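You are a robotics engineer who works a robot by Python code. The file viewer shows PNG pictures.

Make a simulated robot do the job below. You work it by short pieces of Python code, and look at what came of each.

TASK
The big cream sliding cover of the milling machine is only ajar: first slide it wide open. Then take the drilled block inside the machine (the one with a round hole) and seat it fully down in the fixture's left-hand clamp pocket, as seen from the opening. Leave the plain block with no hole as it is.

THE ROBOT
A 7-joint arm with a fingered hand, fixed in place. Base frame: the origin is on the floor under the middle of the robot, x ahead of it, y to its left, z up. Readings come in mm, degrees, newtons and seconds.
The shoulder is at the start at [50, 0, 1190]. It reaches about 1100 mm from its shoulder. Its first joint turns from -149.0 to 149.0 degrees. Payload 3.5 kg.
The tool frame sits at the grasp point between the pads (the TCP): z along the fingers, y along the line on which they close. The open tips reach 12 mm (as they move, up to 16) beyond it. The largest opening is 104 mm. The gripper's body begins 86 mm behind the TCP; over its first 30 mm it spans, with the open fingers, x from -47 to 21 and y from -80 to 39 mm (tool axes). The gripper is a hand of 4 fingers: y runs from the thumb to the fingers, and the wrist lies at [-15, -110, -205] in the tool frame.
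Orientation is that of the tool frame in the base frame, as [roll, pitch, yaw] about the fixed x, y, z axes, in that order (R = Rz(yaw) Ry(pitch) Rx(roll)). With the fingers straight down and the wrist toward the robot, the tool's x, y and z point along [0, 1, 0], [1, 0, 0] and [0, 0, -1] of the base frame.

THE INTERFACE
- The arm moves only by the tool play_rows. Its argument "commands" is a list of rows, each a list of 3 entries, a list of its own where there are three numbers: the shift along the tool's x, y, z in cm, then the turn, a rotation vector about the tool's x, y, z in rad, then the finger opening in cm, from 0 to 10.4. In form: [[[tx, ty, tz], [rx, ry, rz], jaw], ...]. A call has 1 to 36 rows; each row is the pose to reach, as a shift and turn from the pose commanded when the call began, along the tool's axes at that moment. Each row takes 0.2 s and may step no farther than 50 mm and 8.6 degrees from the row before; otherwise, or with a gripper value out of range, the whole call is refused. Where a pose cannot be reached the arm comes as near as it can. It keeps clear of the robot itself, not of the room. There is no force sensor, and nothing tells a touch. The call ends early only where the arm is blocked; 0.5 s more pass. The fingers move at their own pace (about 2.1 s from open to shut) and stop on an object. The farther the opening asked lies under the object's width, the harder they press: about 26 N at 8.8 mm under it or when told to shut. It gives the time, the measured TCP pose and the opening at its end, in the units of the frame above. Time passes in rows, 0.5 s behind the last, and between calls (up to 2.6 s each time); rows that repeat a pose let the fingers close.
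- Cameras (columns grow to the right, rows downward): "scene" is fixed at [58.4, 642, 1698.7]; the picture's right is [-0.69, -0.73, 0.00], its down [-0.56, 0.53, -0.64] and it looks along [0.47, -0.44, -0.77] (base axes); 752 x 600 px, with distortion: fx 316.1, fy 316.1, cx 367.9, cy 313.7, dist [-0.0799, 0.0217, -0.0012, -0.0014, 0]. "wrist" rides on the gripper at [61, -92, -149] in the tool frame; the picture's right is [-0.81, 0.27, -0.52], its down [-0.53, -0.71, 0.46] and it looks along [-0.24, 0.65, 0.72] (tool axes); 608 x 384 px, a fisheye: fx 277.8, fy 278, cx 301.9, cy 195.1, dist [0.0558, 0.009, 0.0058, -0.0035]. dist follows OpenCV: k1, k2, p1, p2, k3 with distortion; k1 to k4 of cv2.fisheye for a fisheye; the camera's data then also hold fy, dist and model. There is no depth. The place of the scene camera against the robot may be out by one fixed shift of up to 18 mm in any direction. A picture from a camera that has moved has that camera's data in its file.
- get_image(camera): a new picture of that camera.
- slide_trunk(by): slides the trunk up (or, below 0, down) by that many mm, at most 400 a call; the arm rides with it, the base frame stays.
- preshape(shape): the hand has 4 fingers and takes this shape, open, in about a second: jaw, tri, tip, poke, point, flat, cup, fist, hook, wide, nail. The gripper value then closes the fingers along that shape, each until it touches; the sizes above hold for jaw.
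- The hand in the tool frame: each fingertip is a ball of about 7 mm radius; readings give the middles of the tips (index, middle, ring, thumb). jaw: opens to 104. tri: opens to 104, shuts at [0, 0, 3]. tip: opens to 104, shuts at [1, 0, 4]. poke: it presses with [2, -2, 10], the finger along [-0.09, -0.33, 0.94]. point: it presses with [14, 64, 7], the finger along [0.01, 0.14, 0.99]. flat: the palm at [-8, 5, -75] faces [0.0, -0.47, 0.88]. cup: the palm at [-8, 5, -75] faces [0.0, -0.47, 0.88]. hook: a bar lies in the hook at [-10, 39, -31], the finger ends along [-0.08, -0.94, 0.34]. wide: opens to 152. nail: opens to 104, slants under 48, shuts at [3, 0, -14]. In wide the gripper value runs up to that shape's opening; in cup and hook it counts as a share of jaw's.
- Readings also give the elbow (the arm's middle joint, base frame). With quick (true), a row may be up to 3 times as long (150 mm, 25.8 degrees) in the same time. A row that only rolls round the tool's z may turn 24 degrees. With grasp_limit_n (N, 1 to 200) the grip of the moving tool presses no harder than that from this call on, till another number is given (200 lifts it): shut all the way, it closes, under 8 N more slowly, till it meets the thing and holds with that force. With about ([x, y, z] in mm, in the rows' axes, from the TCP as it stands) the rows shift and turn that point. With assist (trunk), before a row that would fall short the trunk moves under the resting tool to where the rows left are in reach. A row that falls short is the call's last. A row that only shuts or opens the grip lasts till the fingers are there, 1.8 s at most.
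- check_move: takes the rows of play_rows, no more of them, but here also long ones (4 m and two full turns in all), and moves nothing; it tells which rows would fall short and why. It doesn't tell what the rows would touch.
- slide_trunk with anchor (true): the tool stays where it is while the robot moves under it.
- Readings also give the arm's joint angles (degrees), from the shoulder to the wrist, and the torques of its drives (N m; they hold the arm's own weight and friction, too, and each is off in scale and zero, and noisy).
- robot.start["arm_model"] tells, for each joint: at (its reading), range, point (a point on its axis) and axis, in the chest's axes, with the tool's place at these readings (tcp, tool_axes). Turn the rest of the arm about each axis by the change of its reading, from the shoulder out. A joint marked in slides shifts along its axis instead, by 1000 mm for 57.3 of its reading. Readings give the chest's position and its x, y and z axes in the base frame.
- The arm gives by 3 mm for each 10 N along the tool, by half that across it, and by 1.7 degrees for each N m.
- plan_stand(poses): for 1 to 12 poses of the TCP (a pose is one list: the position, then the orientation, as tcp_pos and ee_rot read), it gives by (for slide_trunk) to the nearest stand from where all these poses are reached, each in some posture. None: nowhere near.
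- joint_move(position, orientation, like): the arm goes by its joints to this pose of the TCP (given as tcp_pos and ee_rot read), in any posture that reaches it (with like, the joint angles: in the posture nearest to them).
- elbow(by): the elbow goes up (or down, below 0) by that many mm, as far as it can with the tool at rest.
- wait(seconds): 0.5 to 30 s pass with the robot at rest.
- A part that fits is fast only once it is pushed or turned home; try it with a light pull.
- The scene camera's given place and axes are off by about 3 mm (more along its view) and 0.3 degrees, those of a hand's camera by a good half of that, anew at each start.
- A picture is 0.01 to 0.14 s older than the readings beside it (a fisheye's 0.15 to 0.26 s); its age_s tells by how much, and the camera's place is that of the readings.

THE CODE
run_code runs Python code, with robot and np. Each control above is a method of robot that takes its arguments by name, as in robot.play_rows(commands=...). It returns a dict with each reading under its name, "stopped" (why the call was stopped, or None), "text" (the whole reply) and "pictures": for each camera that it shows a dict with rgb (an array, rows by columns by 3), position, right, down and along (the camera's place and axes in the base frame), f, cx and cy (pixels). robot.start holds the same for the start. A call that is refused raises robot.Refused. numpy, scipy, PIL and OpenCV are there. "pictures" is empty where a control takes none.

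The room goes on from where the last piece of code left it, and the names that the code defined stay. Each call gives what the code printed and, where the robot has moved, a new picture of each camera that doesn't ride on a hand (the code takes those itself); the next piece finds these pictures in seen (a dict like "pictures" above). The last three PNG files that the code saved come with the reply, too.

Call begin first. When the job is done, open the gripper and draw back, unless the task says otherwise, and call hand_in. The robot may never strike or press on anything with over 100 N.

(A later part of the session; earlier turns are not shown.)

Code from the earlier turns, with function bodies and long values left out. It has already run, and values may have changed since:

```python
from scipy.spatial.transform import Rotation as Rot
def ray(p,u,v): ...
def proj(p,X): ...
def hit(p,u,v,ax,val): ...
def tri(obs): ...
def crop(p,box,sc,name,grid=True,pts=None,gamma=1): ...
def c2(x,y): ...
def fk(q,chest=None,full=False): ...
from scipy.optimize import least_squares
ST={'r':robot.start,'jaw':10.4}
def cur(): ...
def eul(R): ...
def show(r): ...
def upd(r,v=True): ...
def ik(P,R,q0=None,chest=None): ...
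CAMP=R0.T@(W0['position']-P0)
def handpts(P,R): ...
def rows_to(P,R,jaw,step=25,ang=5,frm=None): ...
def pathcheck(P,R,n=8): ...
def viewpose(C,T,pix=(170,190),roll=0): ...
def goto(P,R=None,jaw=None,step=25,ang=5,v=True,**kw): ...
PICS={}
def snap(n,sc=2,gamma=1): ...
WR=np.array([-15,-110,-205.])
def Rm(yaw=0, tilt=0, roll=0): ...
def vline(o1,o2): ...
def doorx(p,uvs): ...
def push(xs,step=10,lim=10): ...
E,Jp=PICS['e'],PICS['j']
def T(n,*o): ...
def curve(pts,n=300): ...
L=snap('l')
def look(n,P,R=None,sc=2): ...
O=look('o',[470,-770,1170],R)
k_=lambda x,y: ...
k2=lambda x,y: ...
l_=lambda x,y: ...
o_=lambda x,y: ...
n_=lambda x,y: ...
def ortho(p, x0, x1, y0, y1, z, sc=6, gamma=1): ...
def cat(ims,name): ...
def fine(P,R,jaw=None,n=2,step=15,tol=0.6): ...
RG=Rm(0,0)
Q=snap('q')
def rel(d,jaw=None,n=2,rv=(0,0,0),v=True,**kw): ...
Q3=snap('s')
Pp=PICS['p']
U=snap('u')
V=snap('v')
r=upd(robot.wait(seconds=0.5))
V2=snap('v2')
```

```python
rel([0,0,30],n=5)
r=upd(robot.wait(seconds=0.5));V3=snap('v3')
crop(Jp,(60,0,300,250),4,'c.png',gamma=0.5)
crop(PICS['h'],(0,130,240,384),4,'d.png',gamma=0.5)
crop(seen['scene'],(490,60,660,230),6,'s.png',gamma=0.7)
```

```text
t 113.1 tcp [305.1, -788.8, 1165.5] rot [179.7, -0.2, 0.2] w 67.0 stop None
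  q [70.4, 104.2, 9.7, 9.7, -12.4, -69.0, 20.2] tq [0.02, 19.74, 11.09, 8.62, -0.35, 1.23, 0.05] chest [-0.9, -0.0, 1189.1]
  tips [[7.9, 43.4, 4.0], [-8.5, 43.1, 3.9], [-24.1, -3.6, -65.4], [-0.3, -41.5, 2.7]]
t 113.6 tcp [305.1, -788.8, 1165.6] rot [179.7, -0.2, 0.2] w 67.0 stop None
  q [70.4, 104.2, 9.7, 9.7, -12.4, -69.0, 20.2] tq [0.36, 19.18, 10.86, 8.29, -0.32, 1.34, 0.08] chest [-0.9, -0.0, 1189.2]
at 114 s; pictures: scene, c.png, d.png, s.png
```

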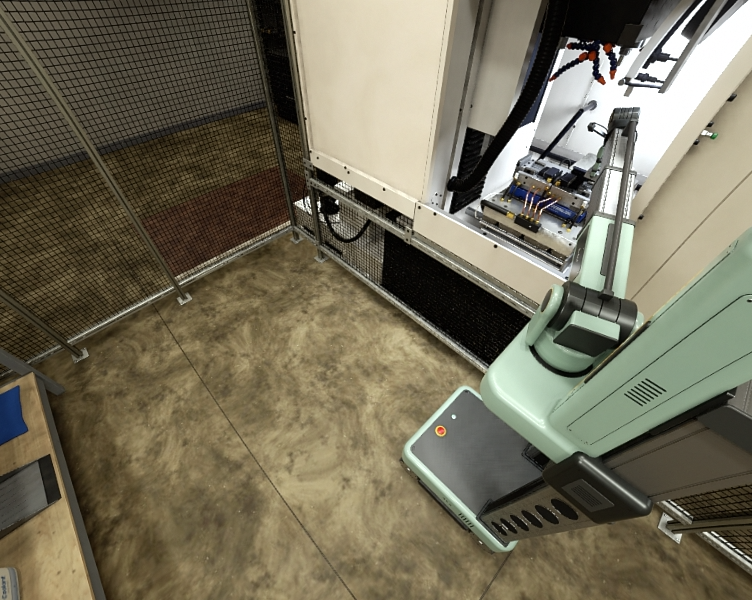

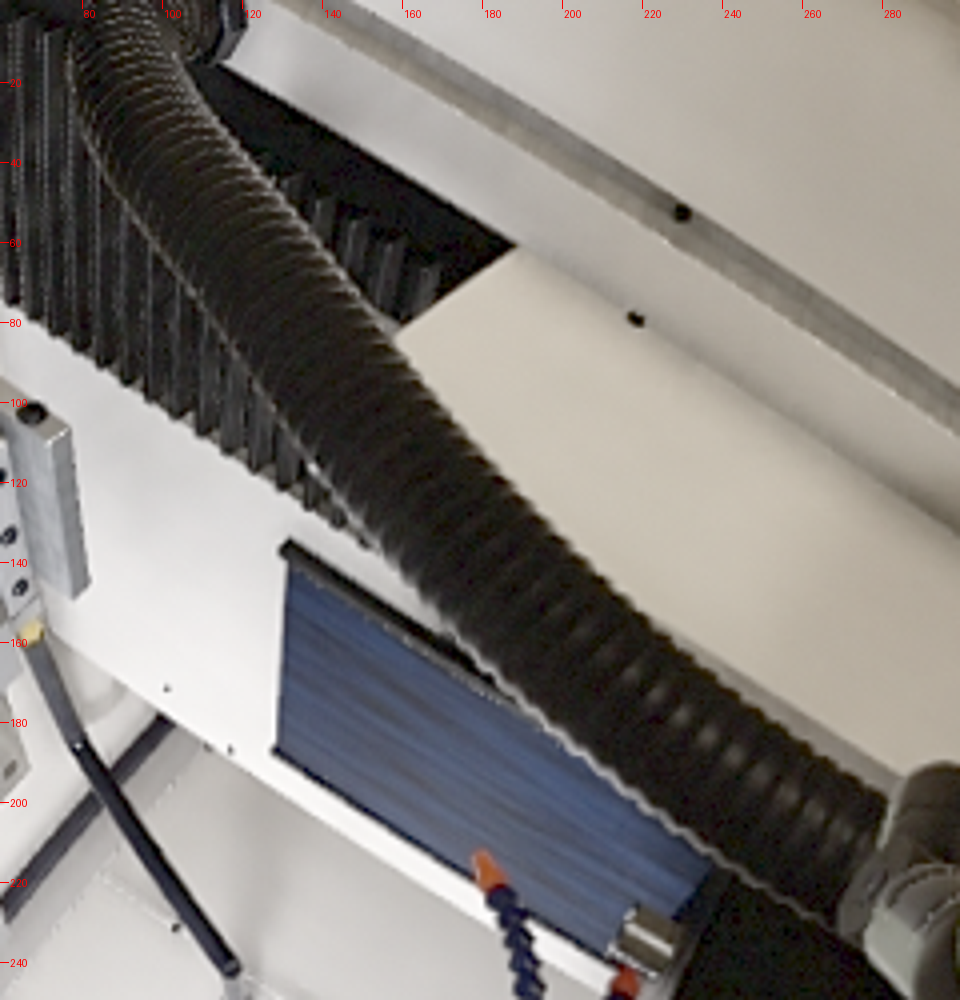

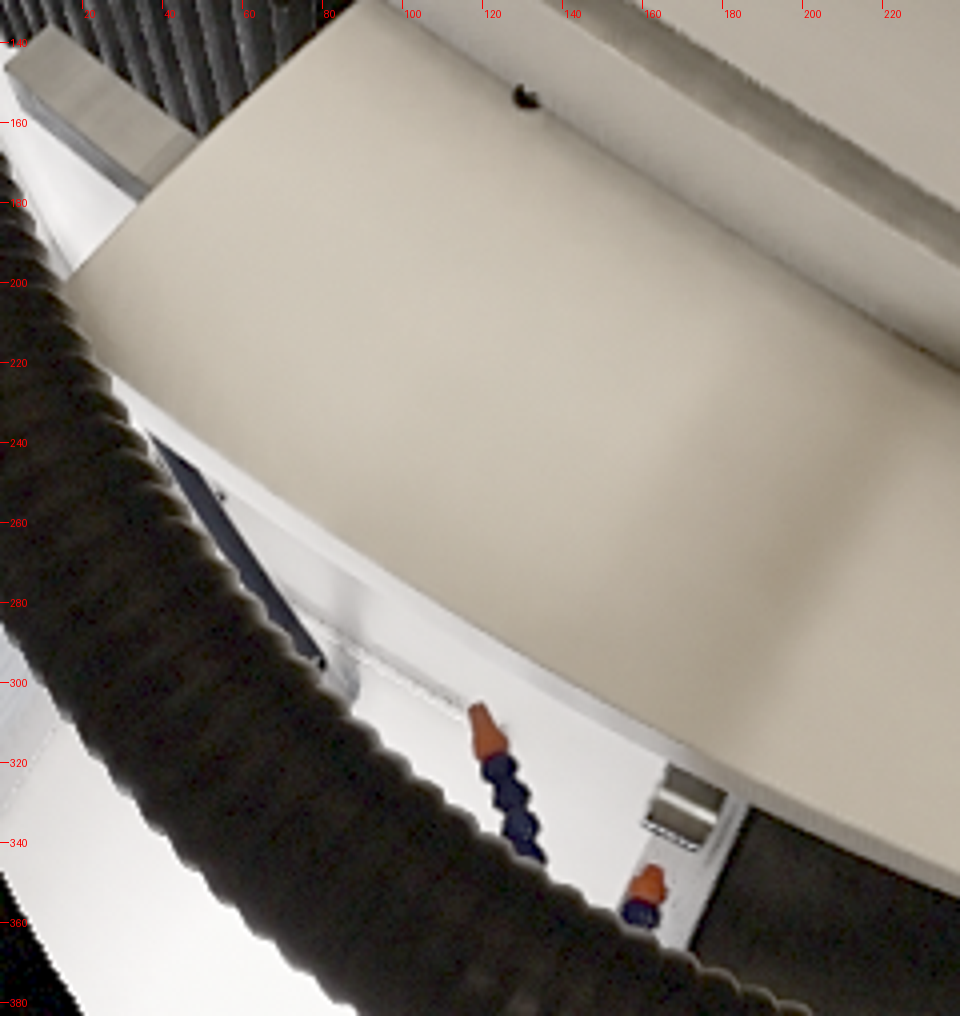

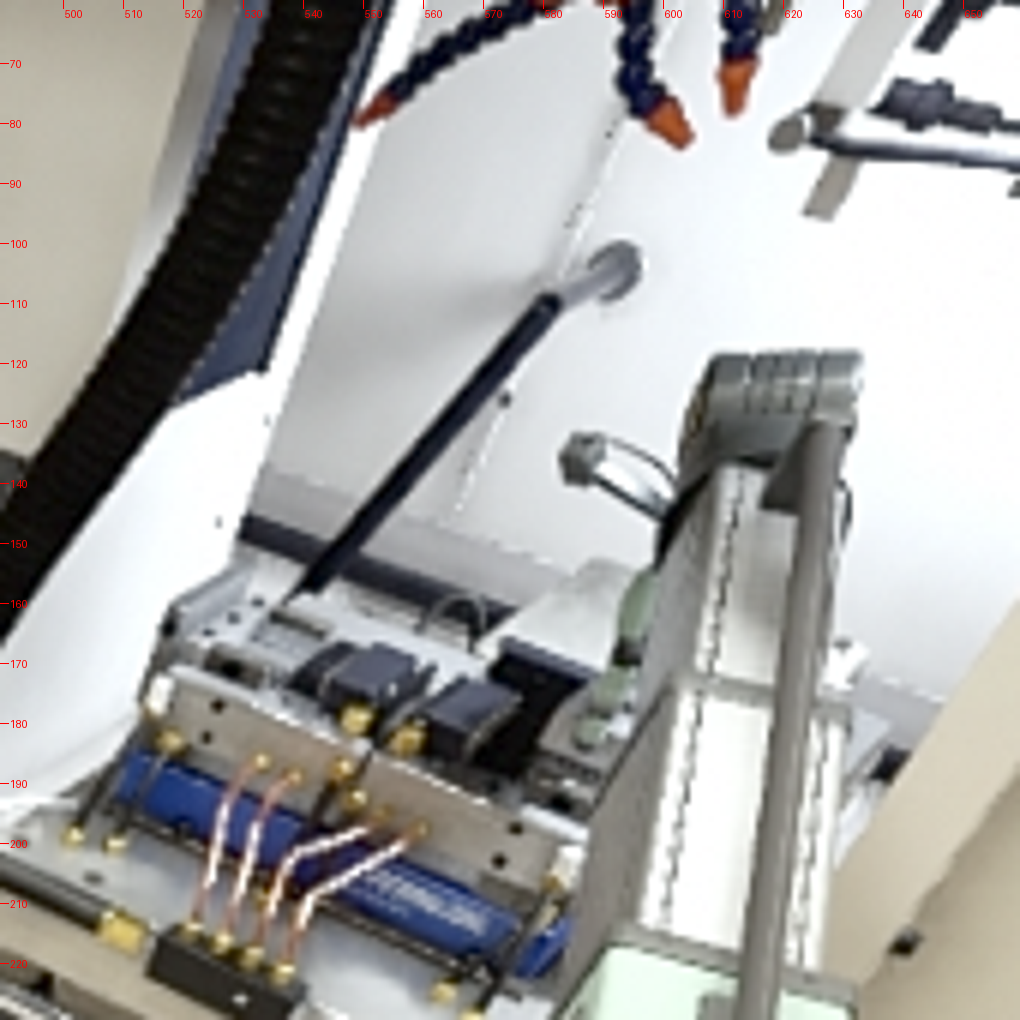

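```python
H=PICS['h']
sil=[(Jp,60+x/4-.5,y/4-.5) for x,y in [(400,350),(480,445),(560,535),(640,610),(760,735),(860,785),(300,455),(400,575),(500,690),(600,770),(700,848),(200,310),(330,260)]]
sil+=[(H,x/4-.5,130+y/4-.5) for x,y in [(50,260),(110,385),(200,530),(300,665),(420,785),(560,885),(700,955),(20,660),(110,775),(220,895),(320,985)]]
sil+=[(O,22,30),(O,17,80),(O,15,130),(O,21,190)]
def hose(c,z):
    t=(z-1300)/200.;return np.stack([np.polyval(c[:4],t),np.polyval(c[4:6],t),z],1)
zz=np.linspace(1000,1650,400)
def res(c):
    X=hose(c,zz);out=[]
    for p,u,v in sil:
        o,d=ray(p,u,v);w=X-o;out.append(np.min(np.linalg.norm(w-np.outer(w@d,d),axis=1))-c[6])
    return out
o=least_squares(res,[0,20,-55,640,0,-722,27],loss='soft_l1');HC=o.x;print(HC,o.fun)
print(hose(HC,np.array([1200,1250,1300,1350,1400.])))
for z in (1115,1130,1145,1165):
    for nm,a in (('cam',CAMP),('wrist',WR),('j7',np.array([-15,-71,-153]))):
        c=np.array([528,-788,z])+RG@a;print(z,nm,round(np.min(np.linalg.norm(hose(HC,zz)-c,axis=1))-HC[6],1),end='; ')
    print()
T('left plate top near',k_(48,482),(Pp,44,197),(O,111,236))
T('left plate top far',k_(518,120),(Pp,131,119),(O,194,142))
T('mid plate',(V2,153,146),(L,153,130),(Q,149,160))
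T('brass',(V2,50,259),(L,80.5,202),(Q,52,268))
T('brass2',(V2,100,293),(L,113,224),(Q,99,301))
T('blue',(V2,134,148),(L,140,130),(Q,130,162))
```

```text
[  12.4   23.3  -58.1  641.1   -6.7 -715.3   29.3] [-0.3  0.4  0.3  1.7 -5.9 -0.6  2.2  0.1  1.4 -2.3 -1.8  1.4 -0.3  3.2  1.2  0.4 -1.3 -1.5 -0.4  0.7  0.7 -0.3 -0.4  0.   0.  -0.1 -0.6 -0.3]
[[ 674.5 -712.  1200. ]
 [ 656.9 -713.7 1250. ]
 [ 641.1 -715.3 1300. ]
 [ 628.2 -717.  1350. ]
 [ 619.4 -718.7 1400. ]]
1115 cam 34.7; 1115 wrist 95.9; 1115 j7 102.7; 
1130 cam 30.7; 1130 wrist 93.0; 1130 j7 98.6; 
1145 cam 26.9; 1145 wrist 90.4; 1145 j7 94.8; 
1165 cam 22.2; 1165 wrist 87.4; 1165 j7 90.1; 
left plate top near [ 586.8 -728.8 1114.3] [1.3 1.8 0.7]
left plate top far [ 579.7 -833.5 1122.8] [0.6 0.8 0.3]
mid plate [ 430.5 -814.  1107.6] [1.7 0.5 1.2]
brass [ 436.7 -710.  1102.7] [1.4 0.9 1.3]
brass2 [ 399.6 -709.7 1105.6] [0.9 0.8 0.7]
blue [ 436.6 -797.9 1117.3] [1.8 0.8 0.9]
at 114 s; pictures: none, as the robot has not moved
```

```python
ST['cmd']=None
goto([400,-788,1165],RG,step=12);robot.wait(seconds=0.5);X1=snap('x1');pX1=cur()
ST['cmd']=None
goto([500,-788,1160],RG,step=12);r=upd(robot.wait(seconds=0.5));X2=snap('x2');pX2=cur();print(r['fingertips'])
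crop(X1,(215,170,345,320),7,'c.png',gamma=0.7)
crop(X2,(215,170,345,320),7,'d.png',gamma=0.7)
```

```text
t 115.8 tcp [400.8, -786.9, 1162.7] rot [-179.7, 0.3, 0.1] w 66.9 stop None
  q [63.5, 103.4, 10.8, 10.8, -16.6, -70.5, 27.2] tq [-0.04, 20.05, 10.4, 8.14, -0.42, 1.36, 0.07] chest [-0.7, -0.0, 1189.1]
t 118.6 tcp [500.2, -788.5, 1161.8] rot [-179.9, 0.0, 0.2] w 67.3 stop None
  q [57.2, 102.5, 12.2, 12.2, -20.1, -71.1, 33.7] tq [0.11, 21.29, 9.71, 7.69, -0.58, 1.26, 0.1] chest [-0.5, -0.0, 1189.1]
t 119.1 tcp [500.4, -788.5, 1161.8] rot [-179.9, -0.1, 0.2] w 67.3 stop None
  q [57.3, 102.5, 12.2, 12.2, -20.0, -71.1, 33.7] tq [0.35, 21.61, 9.52, 7.31, -0.5, 1.2, 0.04] chest [-0.6, -0.0, 1189.1]
[[8.4, 43.5, 3.8], [-9.4, 43.6, 4.3], [-24.1, -3.6, -65.4], [0.5, -42.0, 3.3]]
at 119 s; pictures: scene, w_x2.png, c.png, d.png
```

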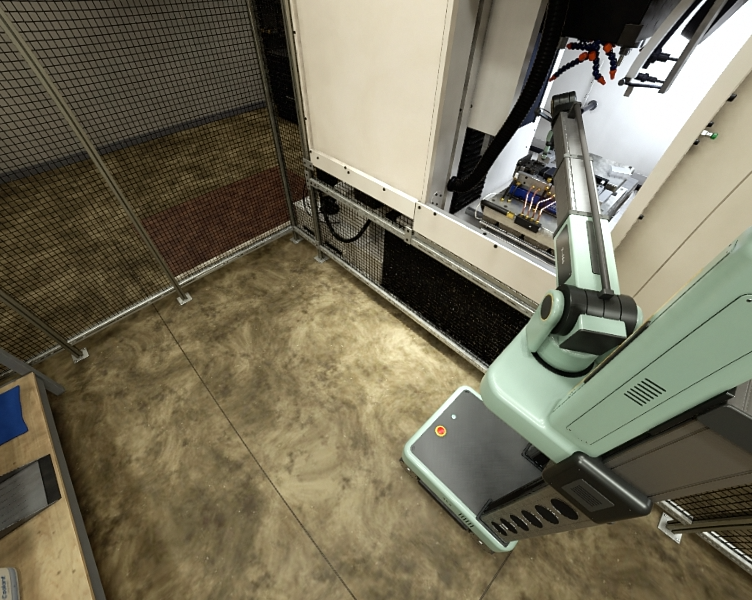

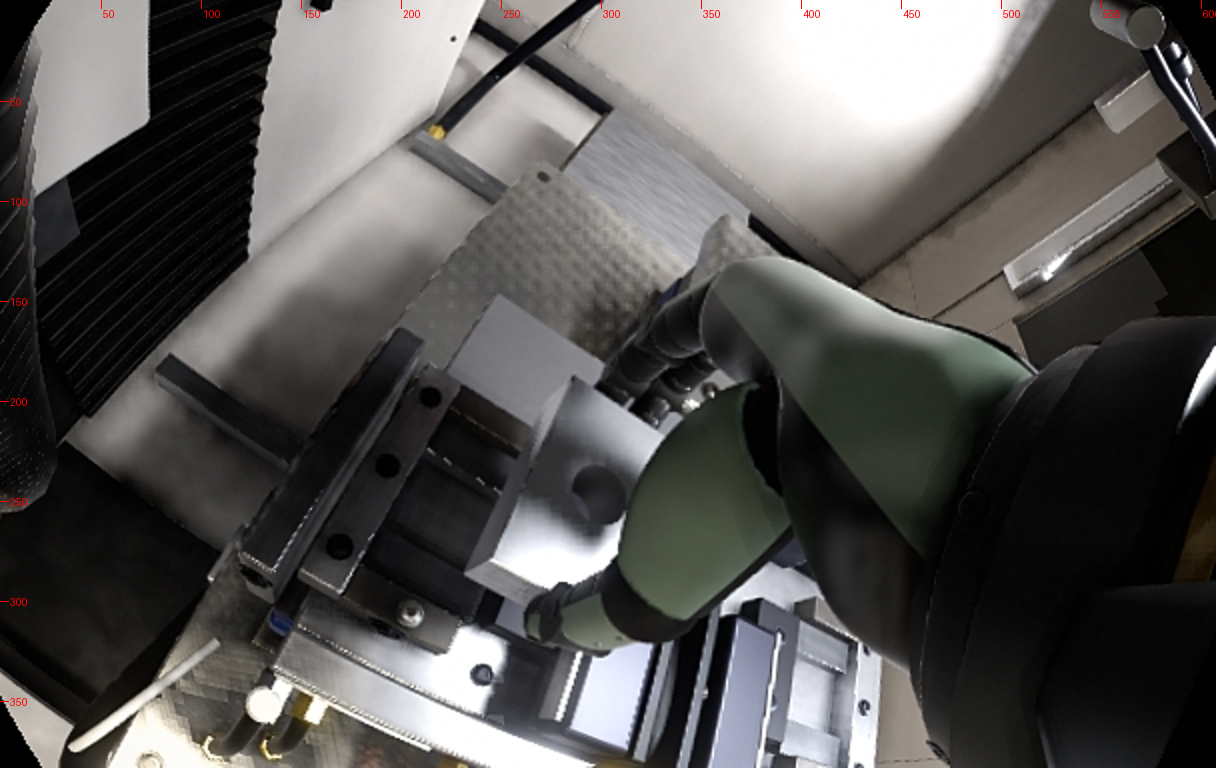

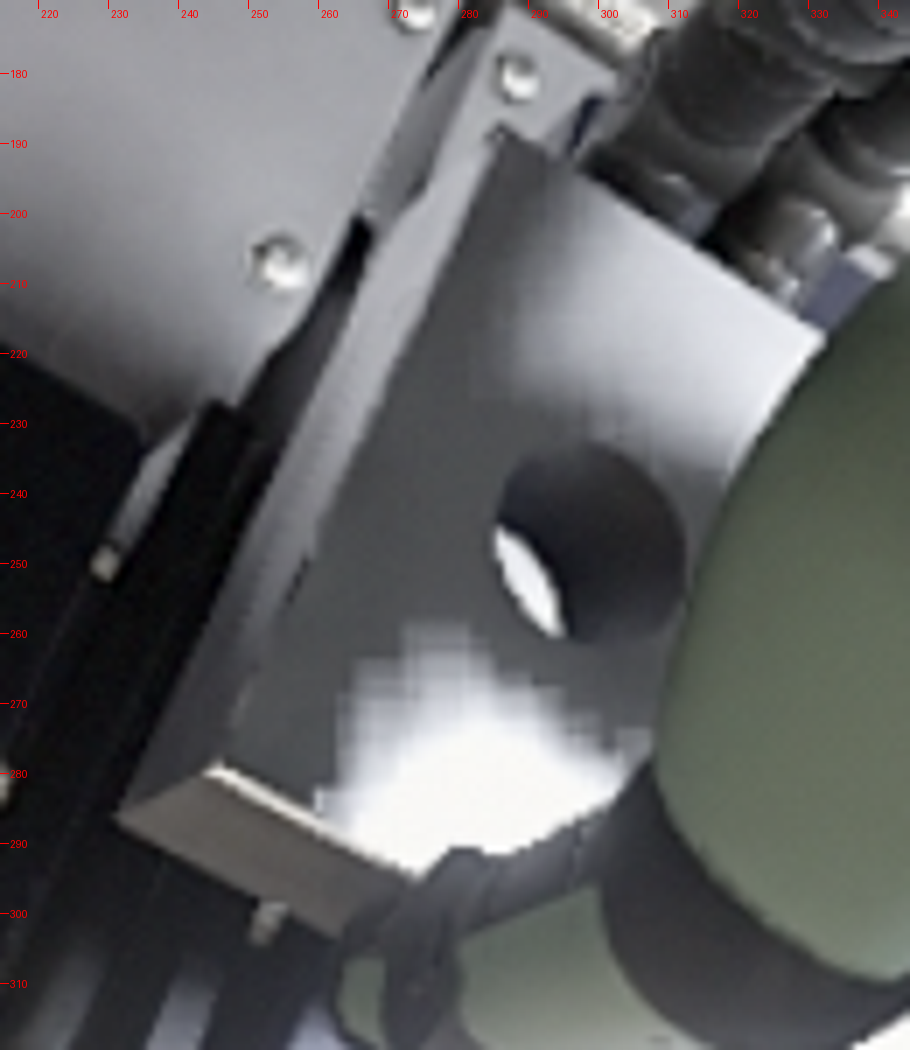

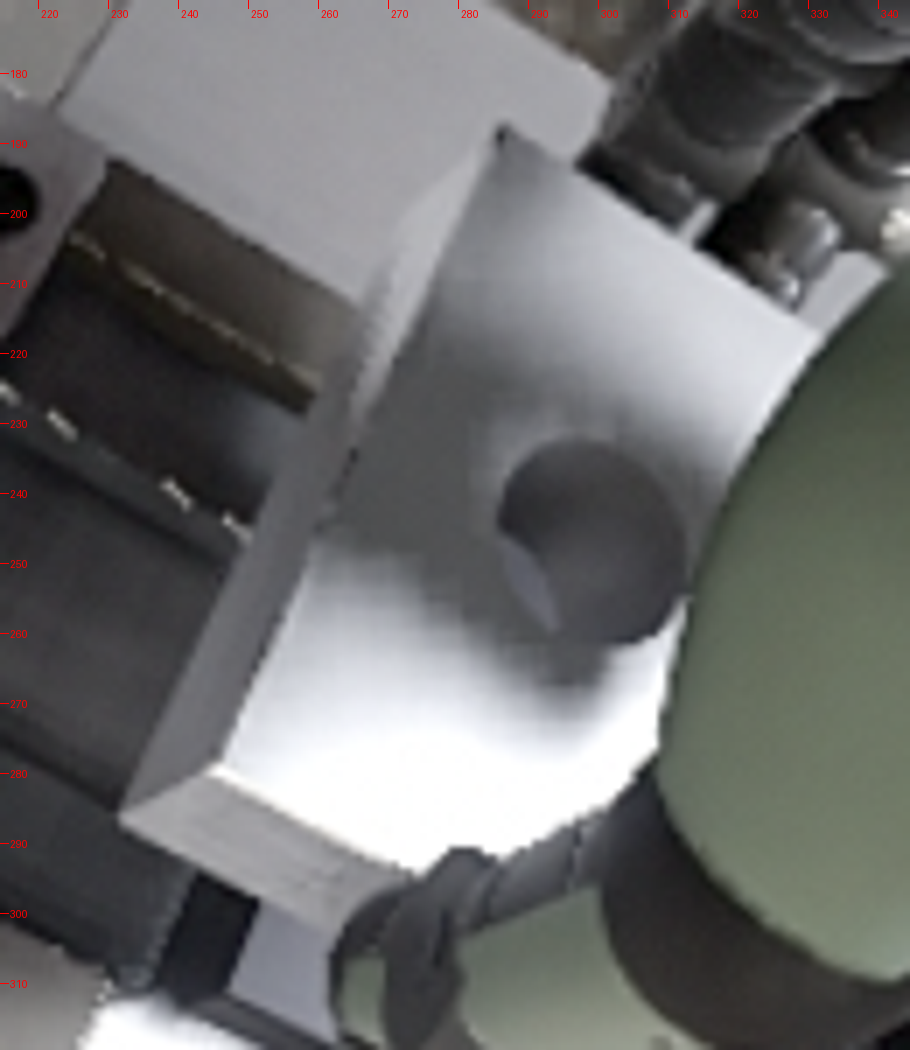

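```python
x_=lambda x,y:np.array([215+x/7-.5,170+y/7-.5])
def fitblock(p,pts,edges,circ,P0,Wd=49.6,Ln=75.6,Hh=None,rh=10.1):
    def parts(v):
        Rb=Rot.from_rotvec(np.radians(v[3:6])).as_matrix();h=v[6]
        C={'tfl':(Wd/2,-Ln/2,0),'tnl':(Wd/2,Ln/2,0),'tfr':(-Wd/2,-Ln/2,0),'tnr':(-Wd/2,Ln/2,0),'bfl':(Wd/2,-Ln/2,-h),'bnl':(Wd/2,Ln/2,-h),'bnr':(-Wd/2,Ln/2,-h),'bfr':(-Wd/2,-Ln/2,-h)}
        return {k:v[:3]+Rb@np.array(c) for k,c in C.items()},Rb
    def res(v):
        C,Rb=parts(v);o=[]
        for k,uv in pts: o+=list(proj(p,C[k])[0]-uv)
        for a,b,uv in edges:
            oo,d=ray(p,*uv);n=np.cross(C[a]-oo,C[b]-oo);n/=np.linalg.norm(n);o.append(278*n@d)
        for uv in circ:
            oo,d=ray(p,*uv);t=(v[:3]-oo)@Rb[:,2]/(d@Rb[:,2]);o.append(1.4*(np.linalg.norm(oo+t*d-v[:3])-rh))
        o.append((v[6]-(Hh or 25))*(5 if Hh else 0.05))
        return o
    s_=least_squares(res,np.r_[P0,0,0,0,25]);J=s_.jac
    print('fit',s_.x,'sd',0.5*np.sqrt(np.diag(np.linalg.inv(J.T@J))));print(' res',s_.fun);return s_.x,parts(s_.x)[0]
pts=[('tfl',x_(503,122)),('tnl',x_(211,767)),('bnl',x_(116,820))]
edges=[('tfl','tfr',x_(820,338)),('tfl','tfr',x_(700,250)),('tnl','tnr',x_(415,878)),('bnl','bnr',x_(335,930)),('bnl','bfl',x_(250,545)),('bnl','bfl',x_(180,690)),('tnl','tfl',x_(270,655)),('tnl','tfl',x_(420,300))]
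circ=[x_(497,520),x_(580,438),x_(688,570),x_(610,648),x_(520,462),x_(660,480),x_(660,632)]
v,C=fitblock(X2,pts,edges,circ,pX2[0]);print(v[:3]-pX2[0],eul(pX2[1]))
v,C=fitblock(X2,pts,edges,circ,pX2[0],Hh=25);print(v[:3]-pX2[0]);print({k:c-pX2[0] for k,c in C.items()})
cat([ortho(X2,470,590,-850,-720,1099.5,gamma=.55),ortho(X1,470,590,-850,-720,1099.5,gamma=.6)],'c.png')
q_=lambda x,y:np.array([220+x/8-.5,240+y/8-.5])
print('rest corner',hit(Q3,*q_(217,343),2,1117.5),[hit(Q3,*q_(115,408),2,z) for z in (1090,1092.5,1095)])
```

```text
fit [ 502.8 -789.1 1165.3    1.4   -1.    -0.4   22. ] sd [0.4 0.7 1.3 0.8 0.7 0.3 1.3]
 res [ 0.2 -0.6  0.3 -0.1  0.7  0.1  0.5 -0.2  0.1 -0.7  0.2 -0.2  1.  -0.2  0.8  0.3  0.3  0.4  0.3  0.9  0.3 -0.1]
[ 2.4 -0.6  3.5] [-179.9   -0.1    0.2]
fit [ 501.9 -790.5 1163.     0.1   -0.2   -0.2   25. ] sd [0.2 0.3 0.7 0.5 0.5 0.3 0.1]
 res [ 0.4 -0.2  0.4  0.   0.4  0.4  0.9 -0.   0.4 -0.8  0.2 -0.   0.8 -0.5  0.6  0.5  0.5  0.6  0.4  0.9  0.7 -0.1]
[ 1.5 -2.   1.2]
{'tfl': array([ 26.2, -39.9,   1.2]), 'tnl': array([26.5, 35.7,  1.3]), 'tfr': array([-23.4, -39.7,   1. ]), 'tnr': array([-23.1,  35.9,   1.1]), 'bfl': array([ 26.3, -39.9, -23.8]), 'bnl': array([ 26.6,  35.7, -23.7]), 'bnr': array([-23. ,  35.9, -23.8]), 'bfr': array([-23.3, -39.7, -24. ])}
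rest corner [ 330.3 -751.4 1117.5] [array([ 329.2, -752.2, 1090. ]), array([ 329.7, -751.4, 1092.5]), array([ 330.3, -750.6, 1095. ])]
at 119 s; pictures: c.png
```

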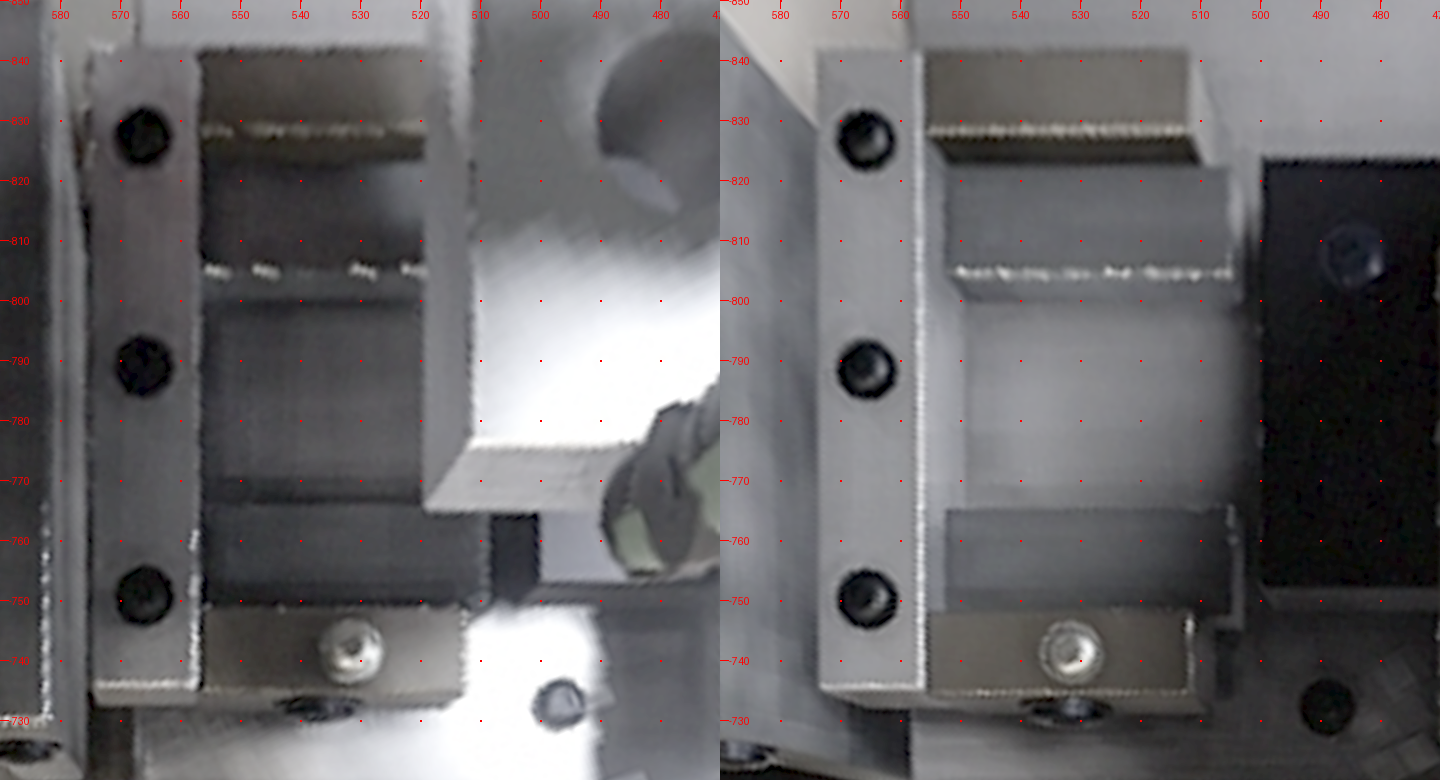

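```python
ST['cmd']=None
goto([510,-787,1146],RG,step=6,v=False)
ST['cmd']=None
goto([527,-786.2,1138],RG,step=5)
fine(np.array([527,-786.2,1128]),RG,n=2,step=4,tol=0.8)
r=upd(robot.wait(seconds=0.6));Y1=snap('y1');print(r['fingertips'])
BO={k:pX2[1].T@(c-pX2[0]) for k,c in C.items()}
p_,R_=cur();Bw={k:p_+R_@c for k,c in BO.items()};print(Bw)
pk=np.array([[556.3,-828.2,1099.5],[556.3,-748,1099.5],[512,-748,1099.5],[565.7,-826.3,1100.7],[565.7,-788.1,1100.6],[565.5,-750.2,1101],[531.5,-740.7,1102.4]])
crop(Y1,(190,160,350,330),7,'c.png',gamma=0.6,pts=np.vstack([list(Bw.values()),pk]))
ortho(Y1,480,590,-850,-720,1099.5,sc=8,gamma=.55).save('d.png')
```

```text
t 122.1 tcp [527.3, -786.7, 1137.4] rot [179.7, 0.3, 0.1] w 67.7 stop None
  q [55.5, 100.6, 12.4, 12.4, -21.6, -69.9, 36.1] tq [0.14, 21.5, 8.06, 6.57, -0.57, 1.23, 0.1] chest [-0.5, -0.0, 1189.1]
t 124.7 tcp [527.2, -786.6, 1127.2] rot [-179.9, -0.2, 0.0] w 67.0 stop None
  q [55.6, 100.0, 12.3, 12.3, -21.1, -69.4, 36.4] tq [0.06, 22.13, 7.43, 5.88, -0.62, 1.29, 0.07] chest [-0.5, -0.0, 1189.1]
t 125.3 tcp [527.1, -786.5, 1127.3] rot [180.0, -0.2, 0.0] w 67.0 stop None
  q [55.6, 100.0, 12.3, 12.3, -21.2, -69.4, 36.5] tq [0.41, 21.76, 7.48, 5.82, -0.55, 1.16, 0.05] chest [-0.5, -0.0, 1189.1]
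[[8.2, 43.3, 4.5], [-8.3, 43.5, 3.0], [-24.1, -3.6, -65.4], [0.5, -42.0, 3.3]]
{'tfl': array([ 553.1, -826.5, 1128.6]), 'tnl': array([ 553.7, -750.9, 1128.6]), 'tfr': array([ 503.5, -826.1, 1128.4]), 'tnr': array([ 504.1, -750.5, 1128.3]), 'bfl': array([ 553.3, -826.5, 1103.6]), 'bnl': array([ 553.9, -750.9, 1103.6]), 'bnr': array([ 504.3, -750.5, 1103.4]), 'bfr': array([ 503.7, -826.1, 1103.4])}
at 125 s; pictures: scene, w_y1.png, c.png, d.png
```

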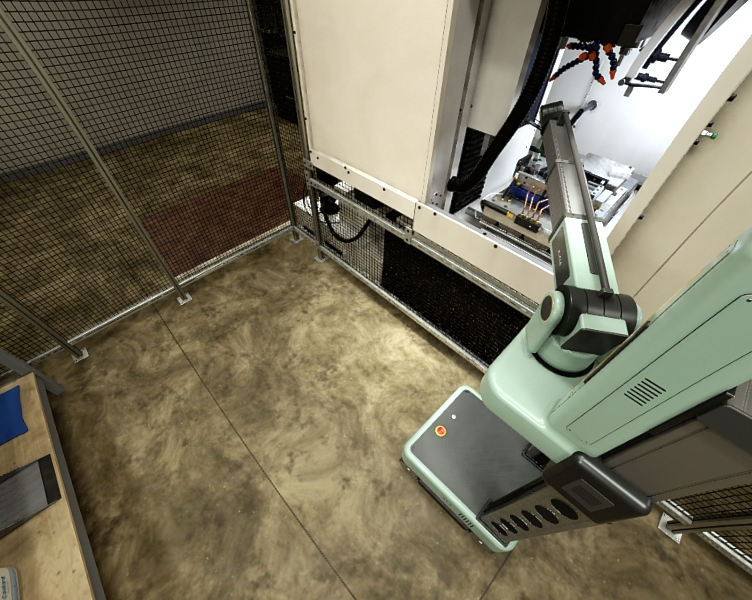

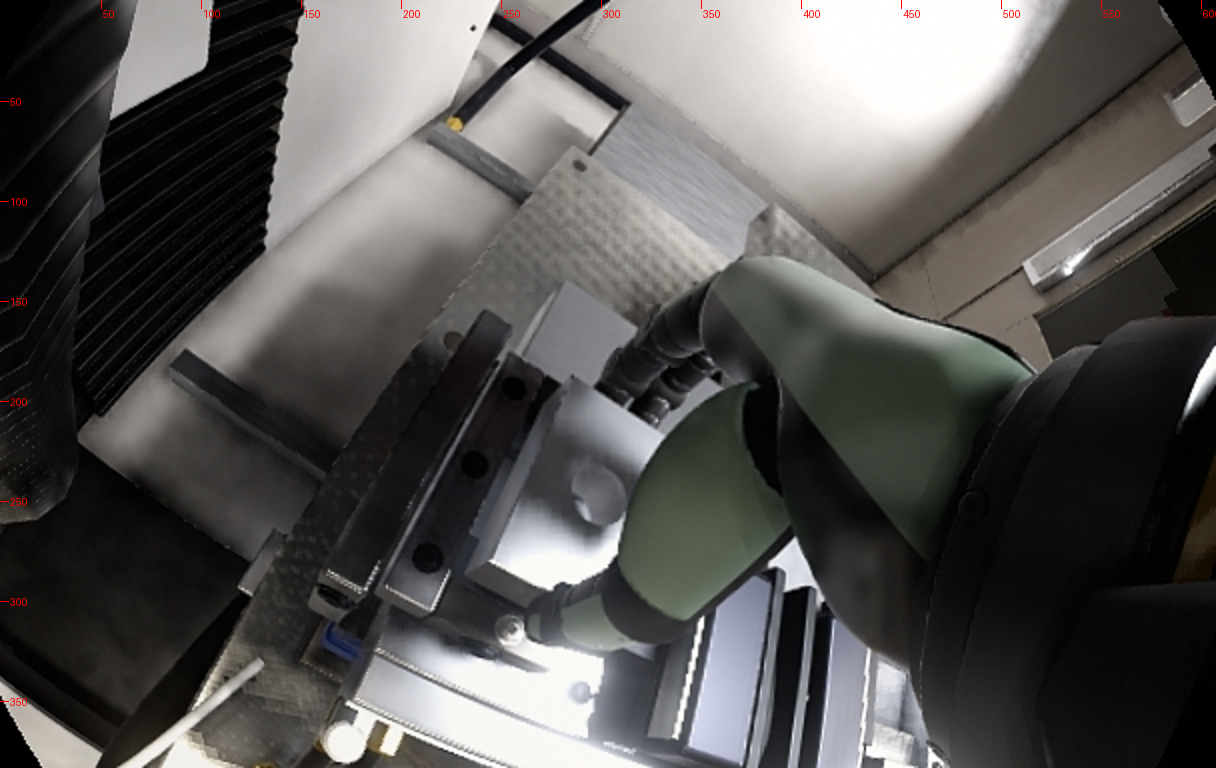

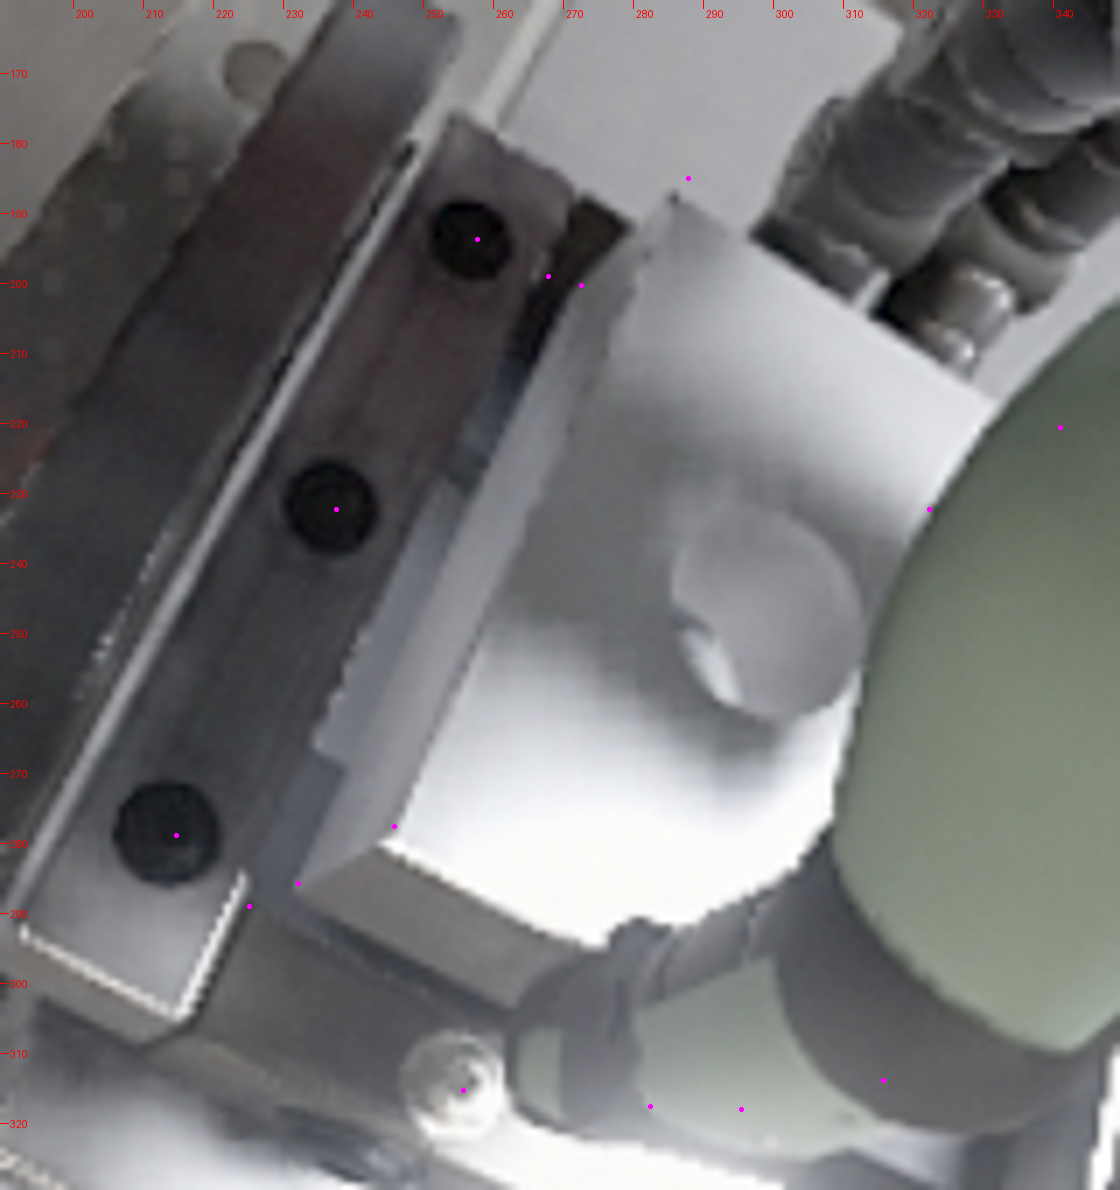

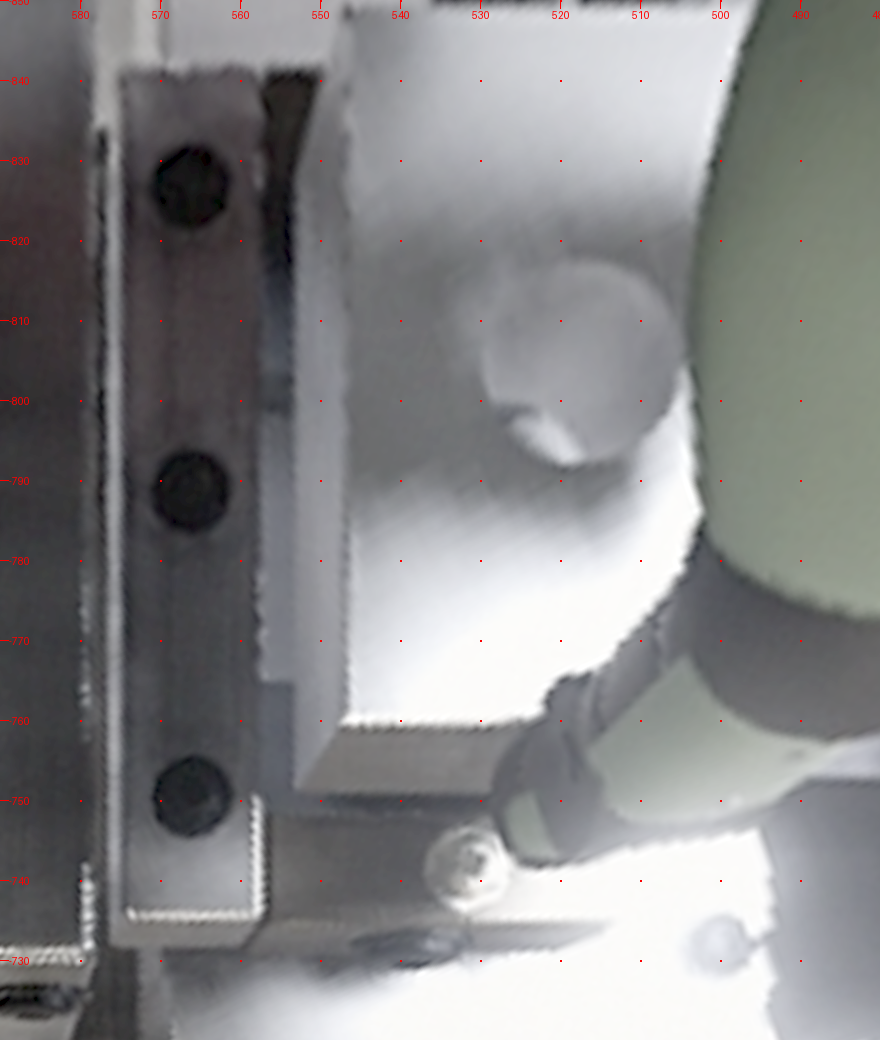

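```python
rel([0,-0.6,-2],n=1)
for i in range(6):
    r=rel([0,0,-2],n=1,v=False);print(r['tcp_pos'],r['ee_rot'],r['grip_width'],r['joint torques'],r['fingertips'][3])
    if r['joint torques'][1]<18.8 or r['tcp_pos'][2]<1115: break
r=upd(robot.wait(seconds=0.6));Y2=snap('y2')
ortho(Y2,480,590,-850,-720,1099.5,sc=8,gamma=.55).save('d.png')
```

```text
t 126.0 tcp [526.5, -787.2, 1123.9] rot [-179.9, -0.2, 0.0] w 67.0 stop None
  q [55.7, 99.8, 12.3, 12.3, -21.2, -69.2, 36.5] tq [0.18, 21.67, 7.57, 6.16, -0.55, 1.25, 0.1] chest [-0.5, -0.0, 1189.1]
  tips [[8.2, 43.3, 4.5], [-8.3, 43.5, 3.0], [-24.1, -3.6, -65.4], [0.5, -42.0, 3.3]]
[526.3, -787.7, 1123.1] [180.0, -0.2, 0.0] 67.0 [0.24, 21.56, 7.17, 5.61, -0.56, 1.28, 0.09] [0.5, -42.0, 3.3]
[526.1, -787.2, 1120.9] [180.0, -0.2, 0.0] 67.0 [0.44, 21.53, 6.95, 5.49, -0.54, 1.3, 0.07] [0.5, -42.0, 3.3]
[527.0, -785.9, 1119.6] [180.0, -0.2, 0.0] 67.0 [0.49, 21.54, 6.88, 5.43, -0.5, 1.25, 0.04] [0.5, -42.0, 3.3]
[526.8, -786.8, 1117.2] [-179.9, -0.2, 0.0] 67.0 [0.56, 21.42, 6.49, 4.73, -0.46, 0.96, 0.02] [0.5, -42.0, 3.3]
[526.8, -786.8, 1117.0] [-179.8, -0.2, 0.0] 67.0 [0.04, 19.27, 6.93, 5.42, -0.34, 0.87, 0.02] [0.5, -42.0, 3.3]
[527.1, -786.9, 1116.8] [-179.7, -0.2, 0.1] 67.0 [0.23, 16.99, 5.7, 4.24, -0.29, 0.64, 0.01] [0.5, -42.0, 3.3]
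t 130.3 tcp [526.4, -787.3, 1116.8] rot [-179.4, -0.3, 0.0] w 67.0 stop None
  q [55.7, 99.2, 12.3, 12.3, -20.8, -69.0, 36.6] tq [0.09, 16.79, 5.81, 4.17, -0.27, 0.54, 0.01] chest [-0.3, -0.0, 1189.6]
at 130 s; pictures: scene, w_y2.png, d.png
```

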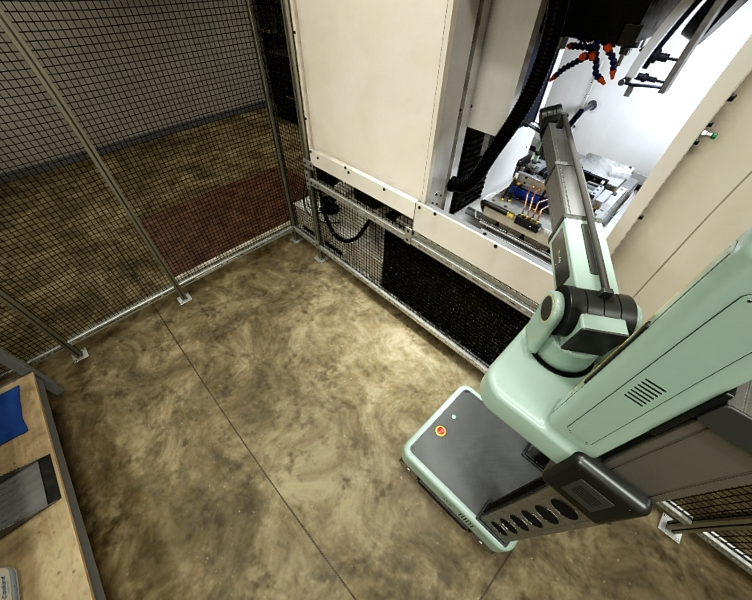

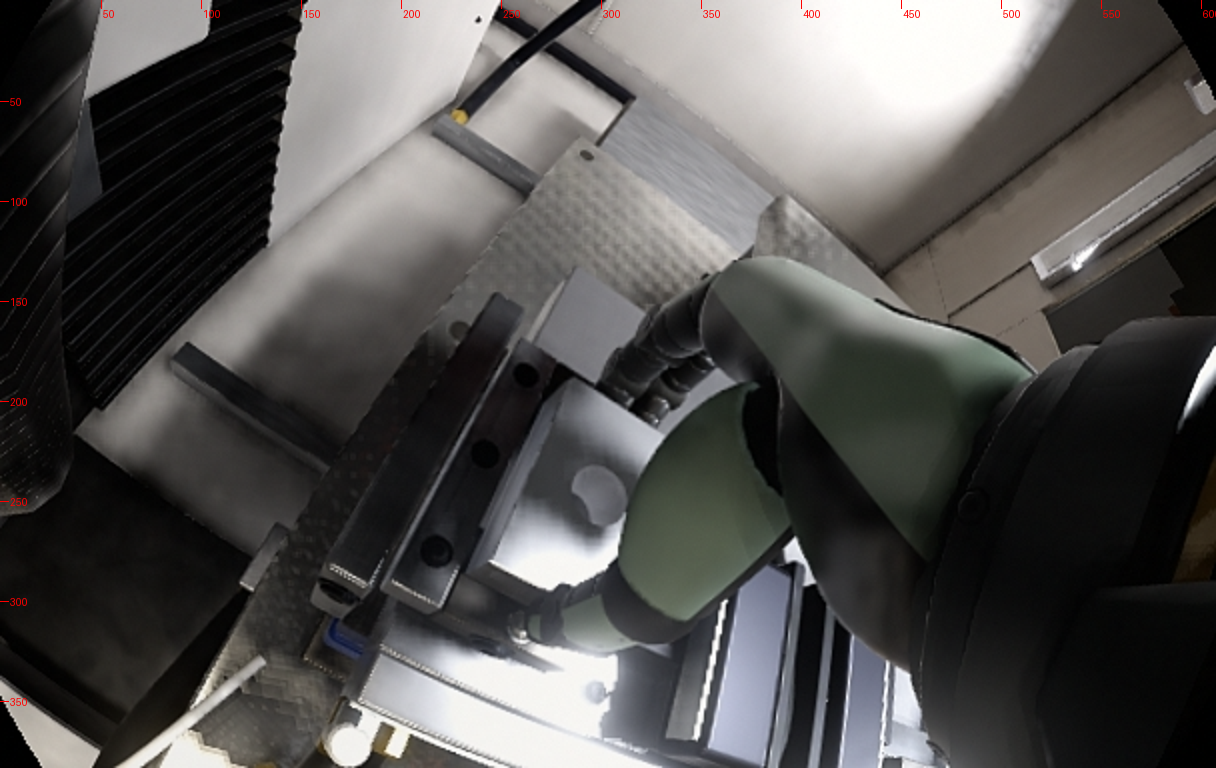

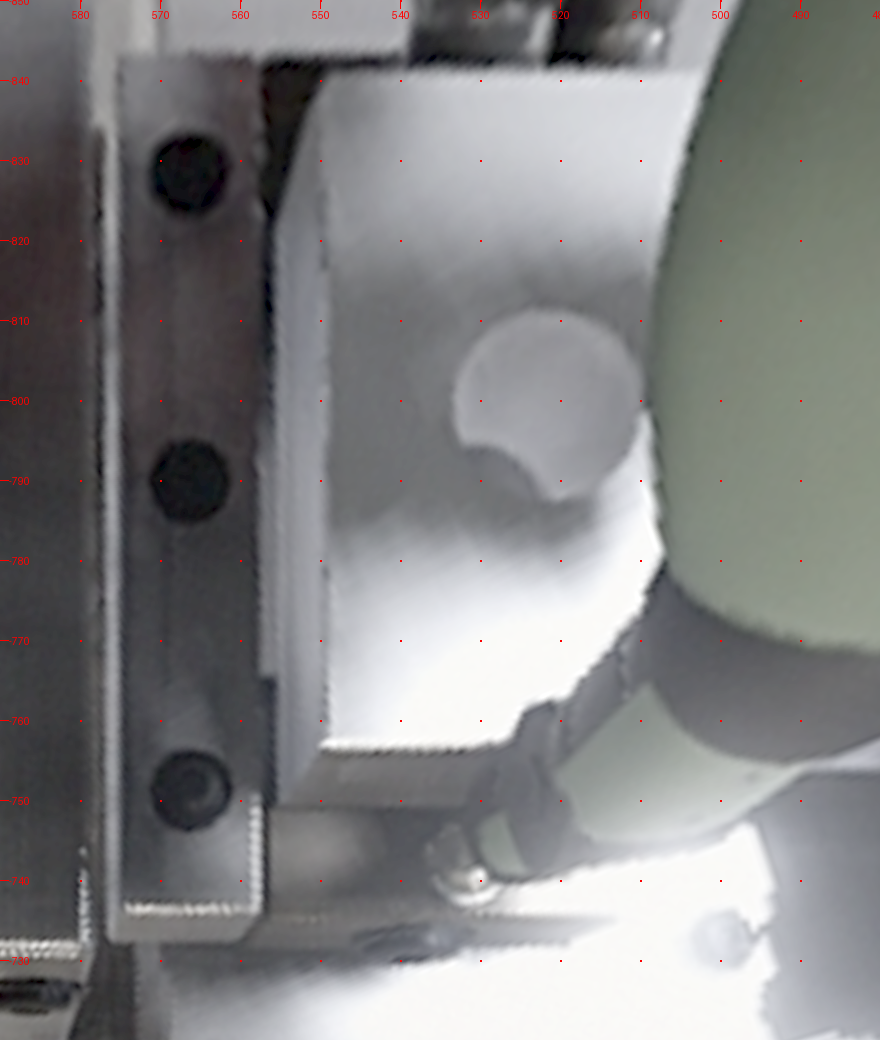

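```python
rel([0,0,2],n=1)
rel([0,0,0],jaw=7.6,n=3)
rel([0,0,1],jaw=8.6,n=3)
rel([0,0,6],jaw=8.8,n=3)
rel([0,0,16],jaw=8.8,n=3)
r=upd(robot.wait(seconds=0.6));Z1=snap('z1')
ST['cmd']=None
goto([460,-775,1165],RG,jaw=9.6,step=12);robot.wait(seconds=0.6);Z2=snap('z2')
cat([ortho(Z1,480,590,-850,-720,1117.5,sc=6,gamma=.6),ortho(Z2,480,590,-850,-720,1117.5,sc=6,gamma=.6)],'d.png')
```

```text
t 130.7 tcp [526.4, -787.3, 1116.8] rot [-179.4, -0.3, 0.0] w 67.0 stop None
  q [55.7, 99.2, 12.3, 12.3, -20.8, -69.0, 36.5] tq [-0.09, 18.35, 5.88, 4.23, -0.42, 0.71, 0.02] chest [-0.2, -0.1, 1189.5]
  tips [[8.3, 41.7, 3.7], [-7.6, 42.3, 3.2], [-24.1, -3.6, -65.4], [0.5, -42.0, 3.3]]
t 132.4 tcp [527.1, -786.8, 1115.9] rot [180.0, -0.2, 0.1] w 75.5 stop None
  q [55.6, 99.2, 12.3, 12.3, -21.3, -68.7, 36.8] tq [-0.07, 19.85, 6.17, 4.53, -0.32, 0.72, 0.02] chest [-0.0, -0.4, 1189.6]
  tips [[7.9, 43.6, 3.6], [-7.7, 44.6, 2.7], [-24.1, -3.6, -65.4], [-0.2, -46.7, 3.5]]
t 133.5 tcp [527.3, -786.6, 1115.8] rot [179.9, -0.2, 0.1] w 85.1 stop None
  q [55.6, 99.1, 12.3, 12.3, -21.3, -68.6, 36.8] tq [0.18, 20.45, 6.8, 5.13, -0.49, 0.89, 0.06] chest [-0.0, -0.4, 1189.6]
  tips [[7.9, 50.1, 4.2], [-9.3, 49.7, 3.2], [-25.0, -7.1, -55.5], [1.2, -52.1, 3.0]]
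t 134.6 tcp [526.9, -787.6, 1120.2] rot [179.9, -0.2, 0.1] w 86.1 stop None
  q [55.6, 99.5, 12.3, 12.3, -21.2, -69.0, 36.7] tq [0.19, 20.47, 7.06, 5.49, -0.43, 0.78, 0.01] chest [-0.0, -0.4, 1189.6]
  tips [[7.8, 51.6, 4.5], [-8.7, 50.8, 3.1], [-25.0, -7.1, -55.5], [1.2, -52.1, 3.0]]
t 135.6 tcp [527.3, -785.5, 1136.2] rot [179.9, -0.2, 0.1] w 86.1 stop None
  q [55.6, 100.6, 12.4, 12.4, -21.1, -70.0, 36.3] tq [0.2, 20.55, 7.98, 5.93, -0.45, 0.81, -0.02] chest [-0.0, -0.4, 1189.6]
  tips [[7.8, 51.6, 4.5], [-8.7, 50.8, 3.1], [-25.0, -7.1, -55.5], [1.2, -52.1, 3.0]]
t 136.2 tcp [527.4, -785.5, 1136.2] rot [179.9, -0.2, 0.1] w 86.1 stop None
  q [55.6, 100.6, 12.4, 12.4, -21.1, -70.0, 36.3] tq [0.36, 20.27, 7.55, 5.37, -0.45, 0.9, 0.05] chest [-0.0, -0.4, 1189.6]
t 138.1 tcp [460.1, -776.4, 1166.4] rot [179.9, -0.2, 0.1] w 95.6 stop None
  q [59.3, 103.3, 11.3, 11.3, -18.8, -71.2, 31.7] tq [0.56, 19.49, 9.31, 7.21, -0.39, 0.83, 0.03] chest [-0.1, -0.3, 1189.6]
at 139 s; pictures: scene, w_z1.png, w_z2.png, d.png
```

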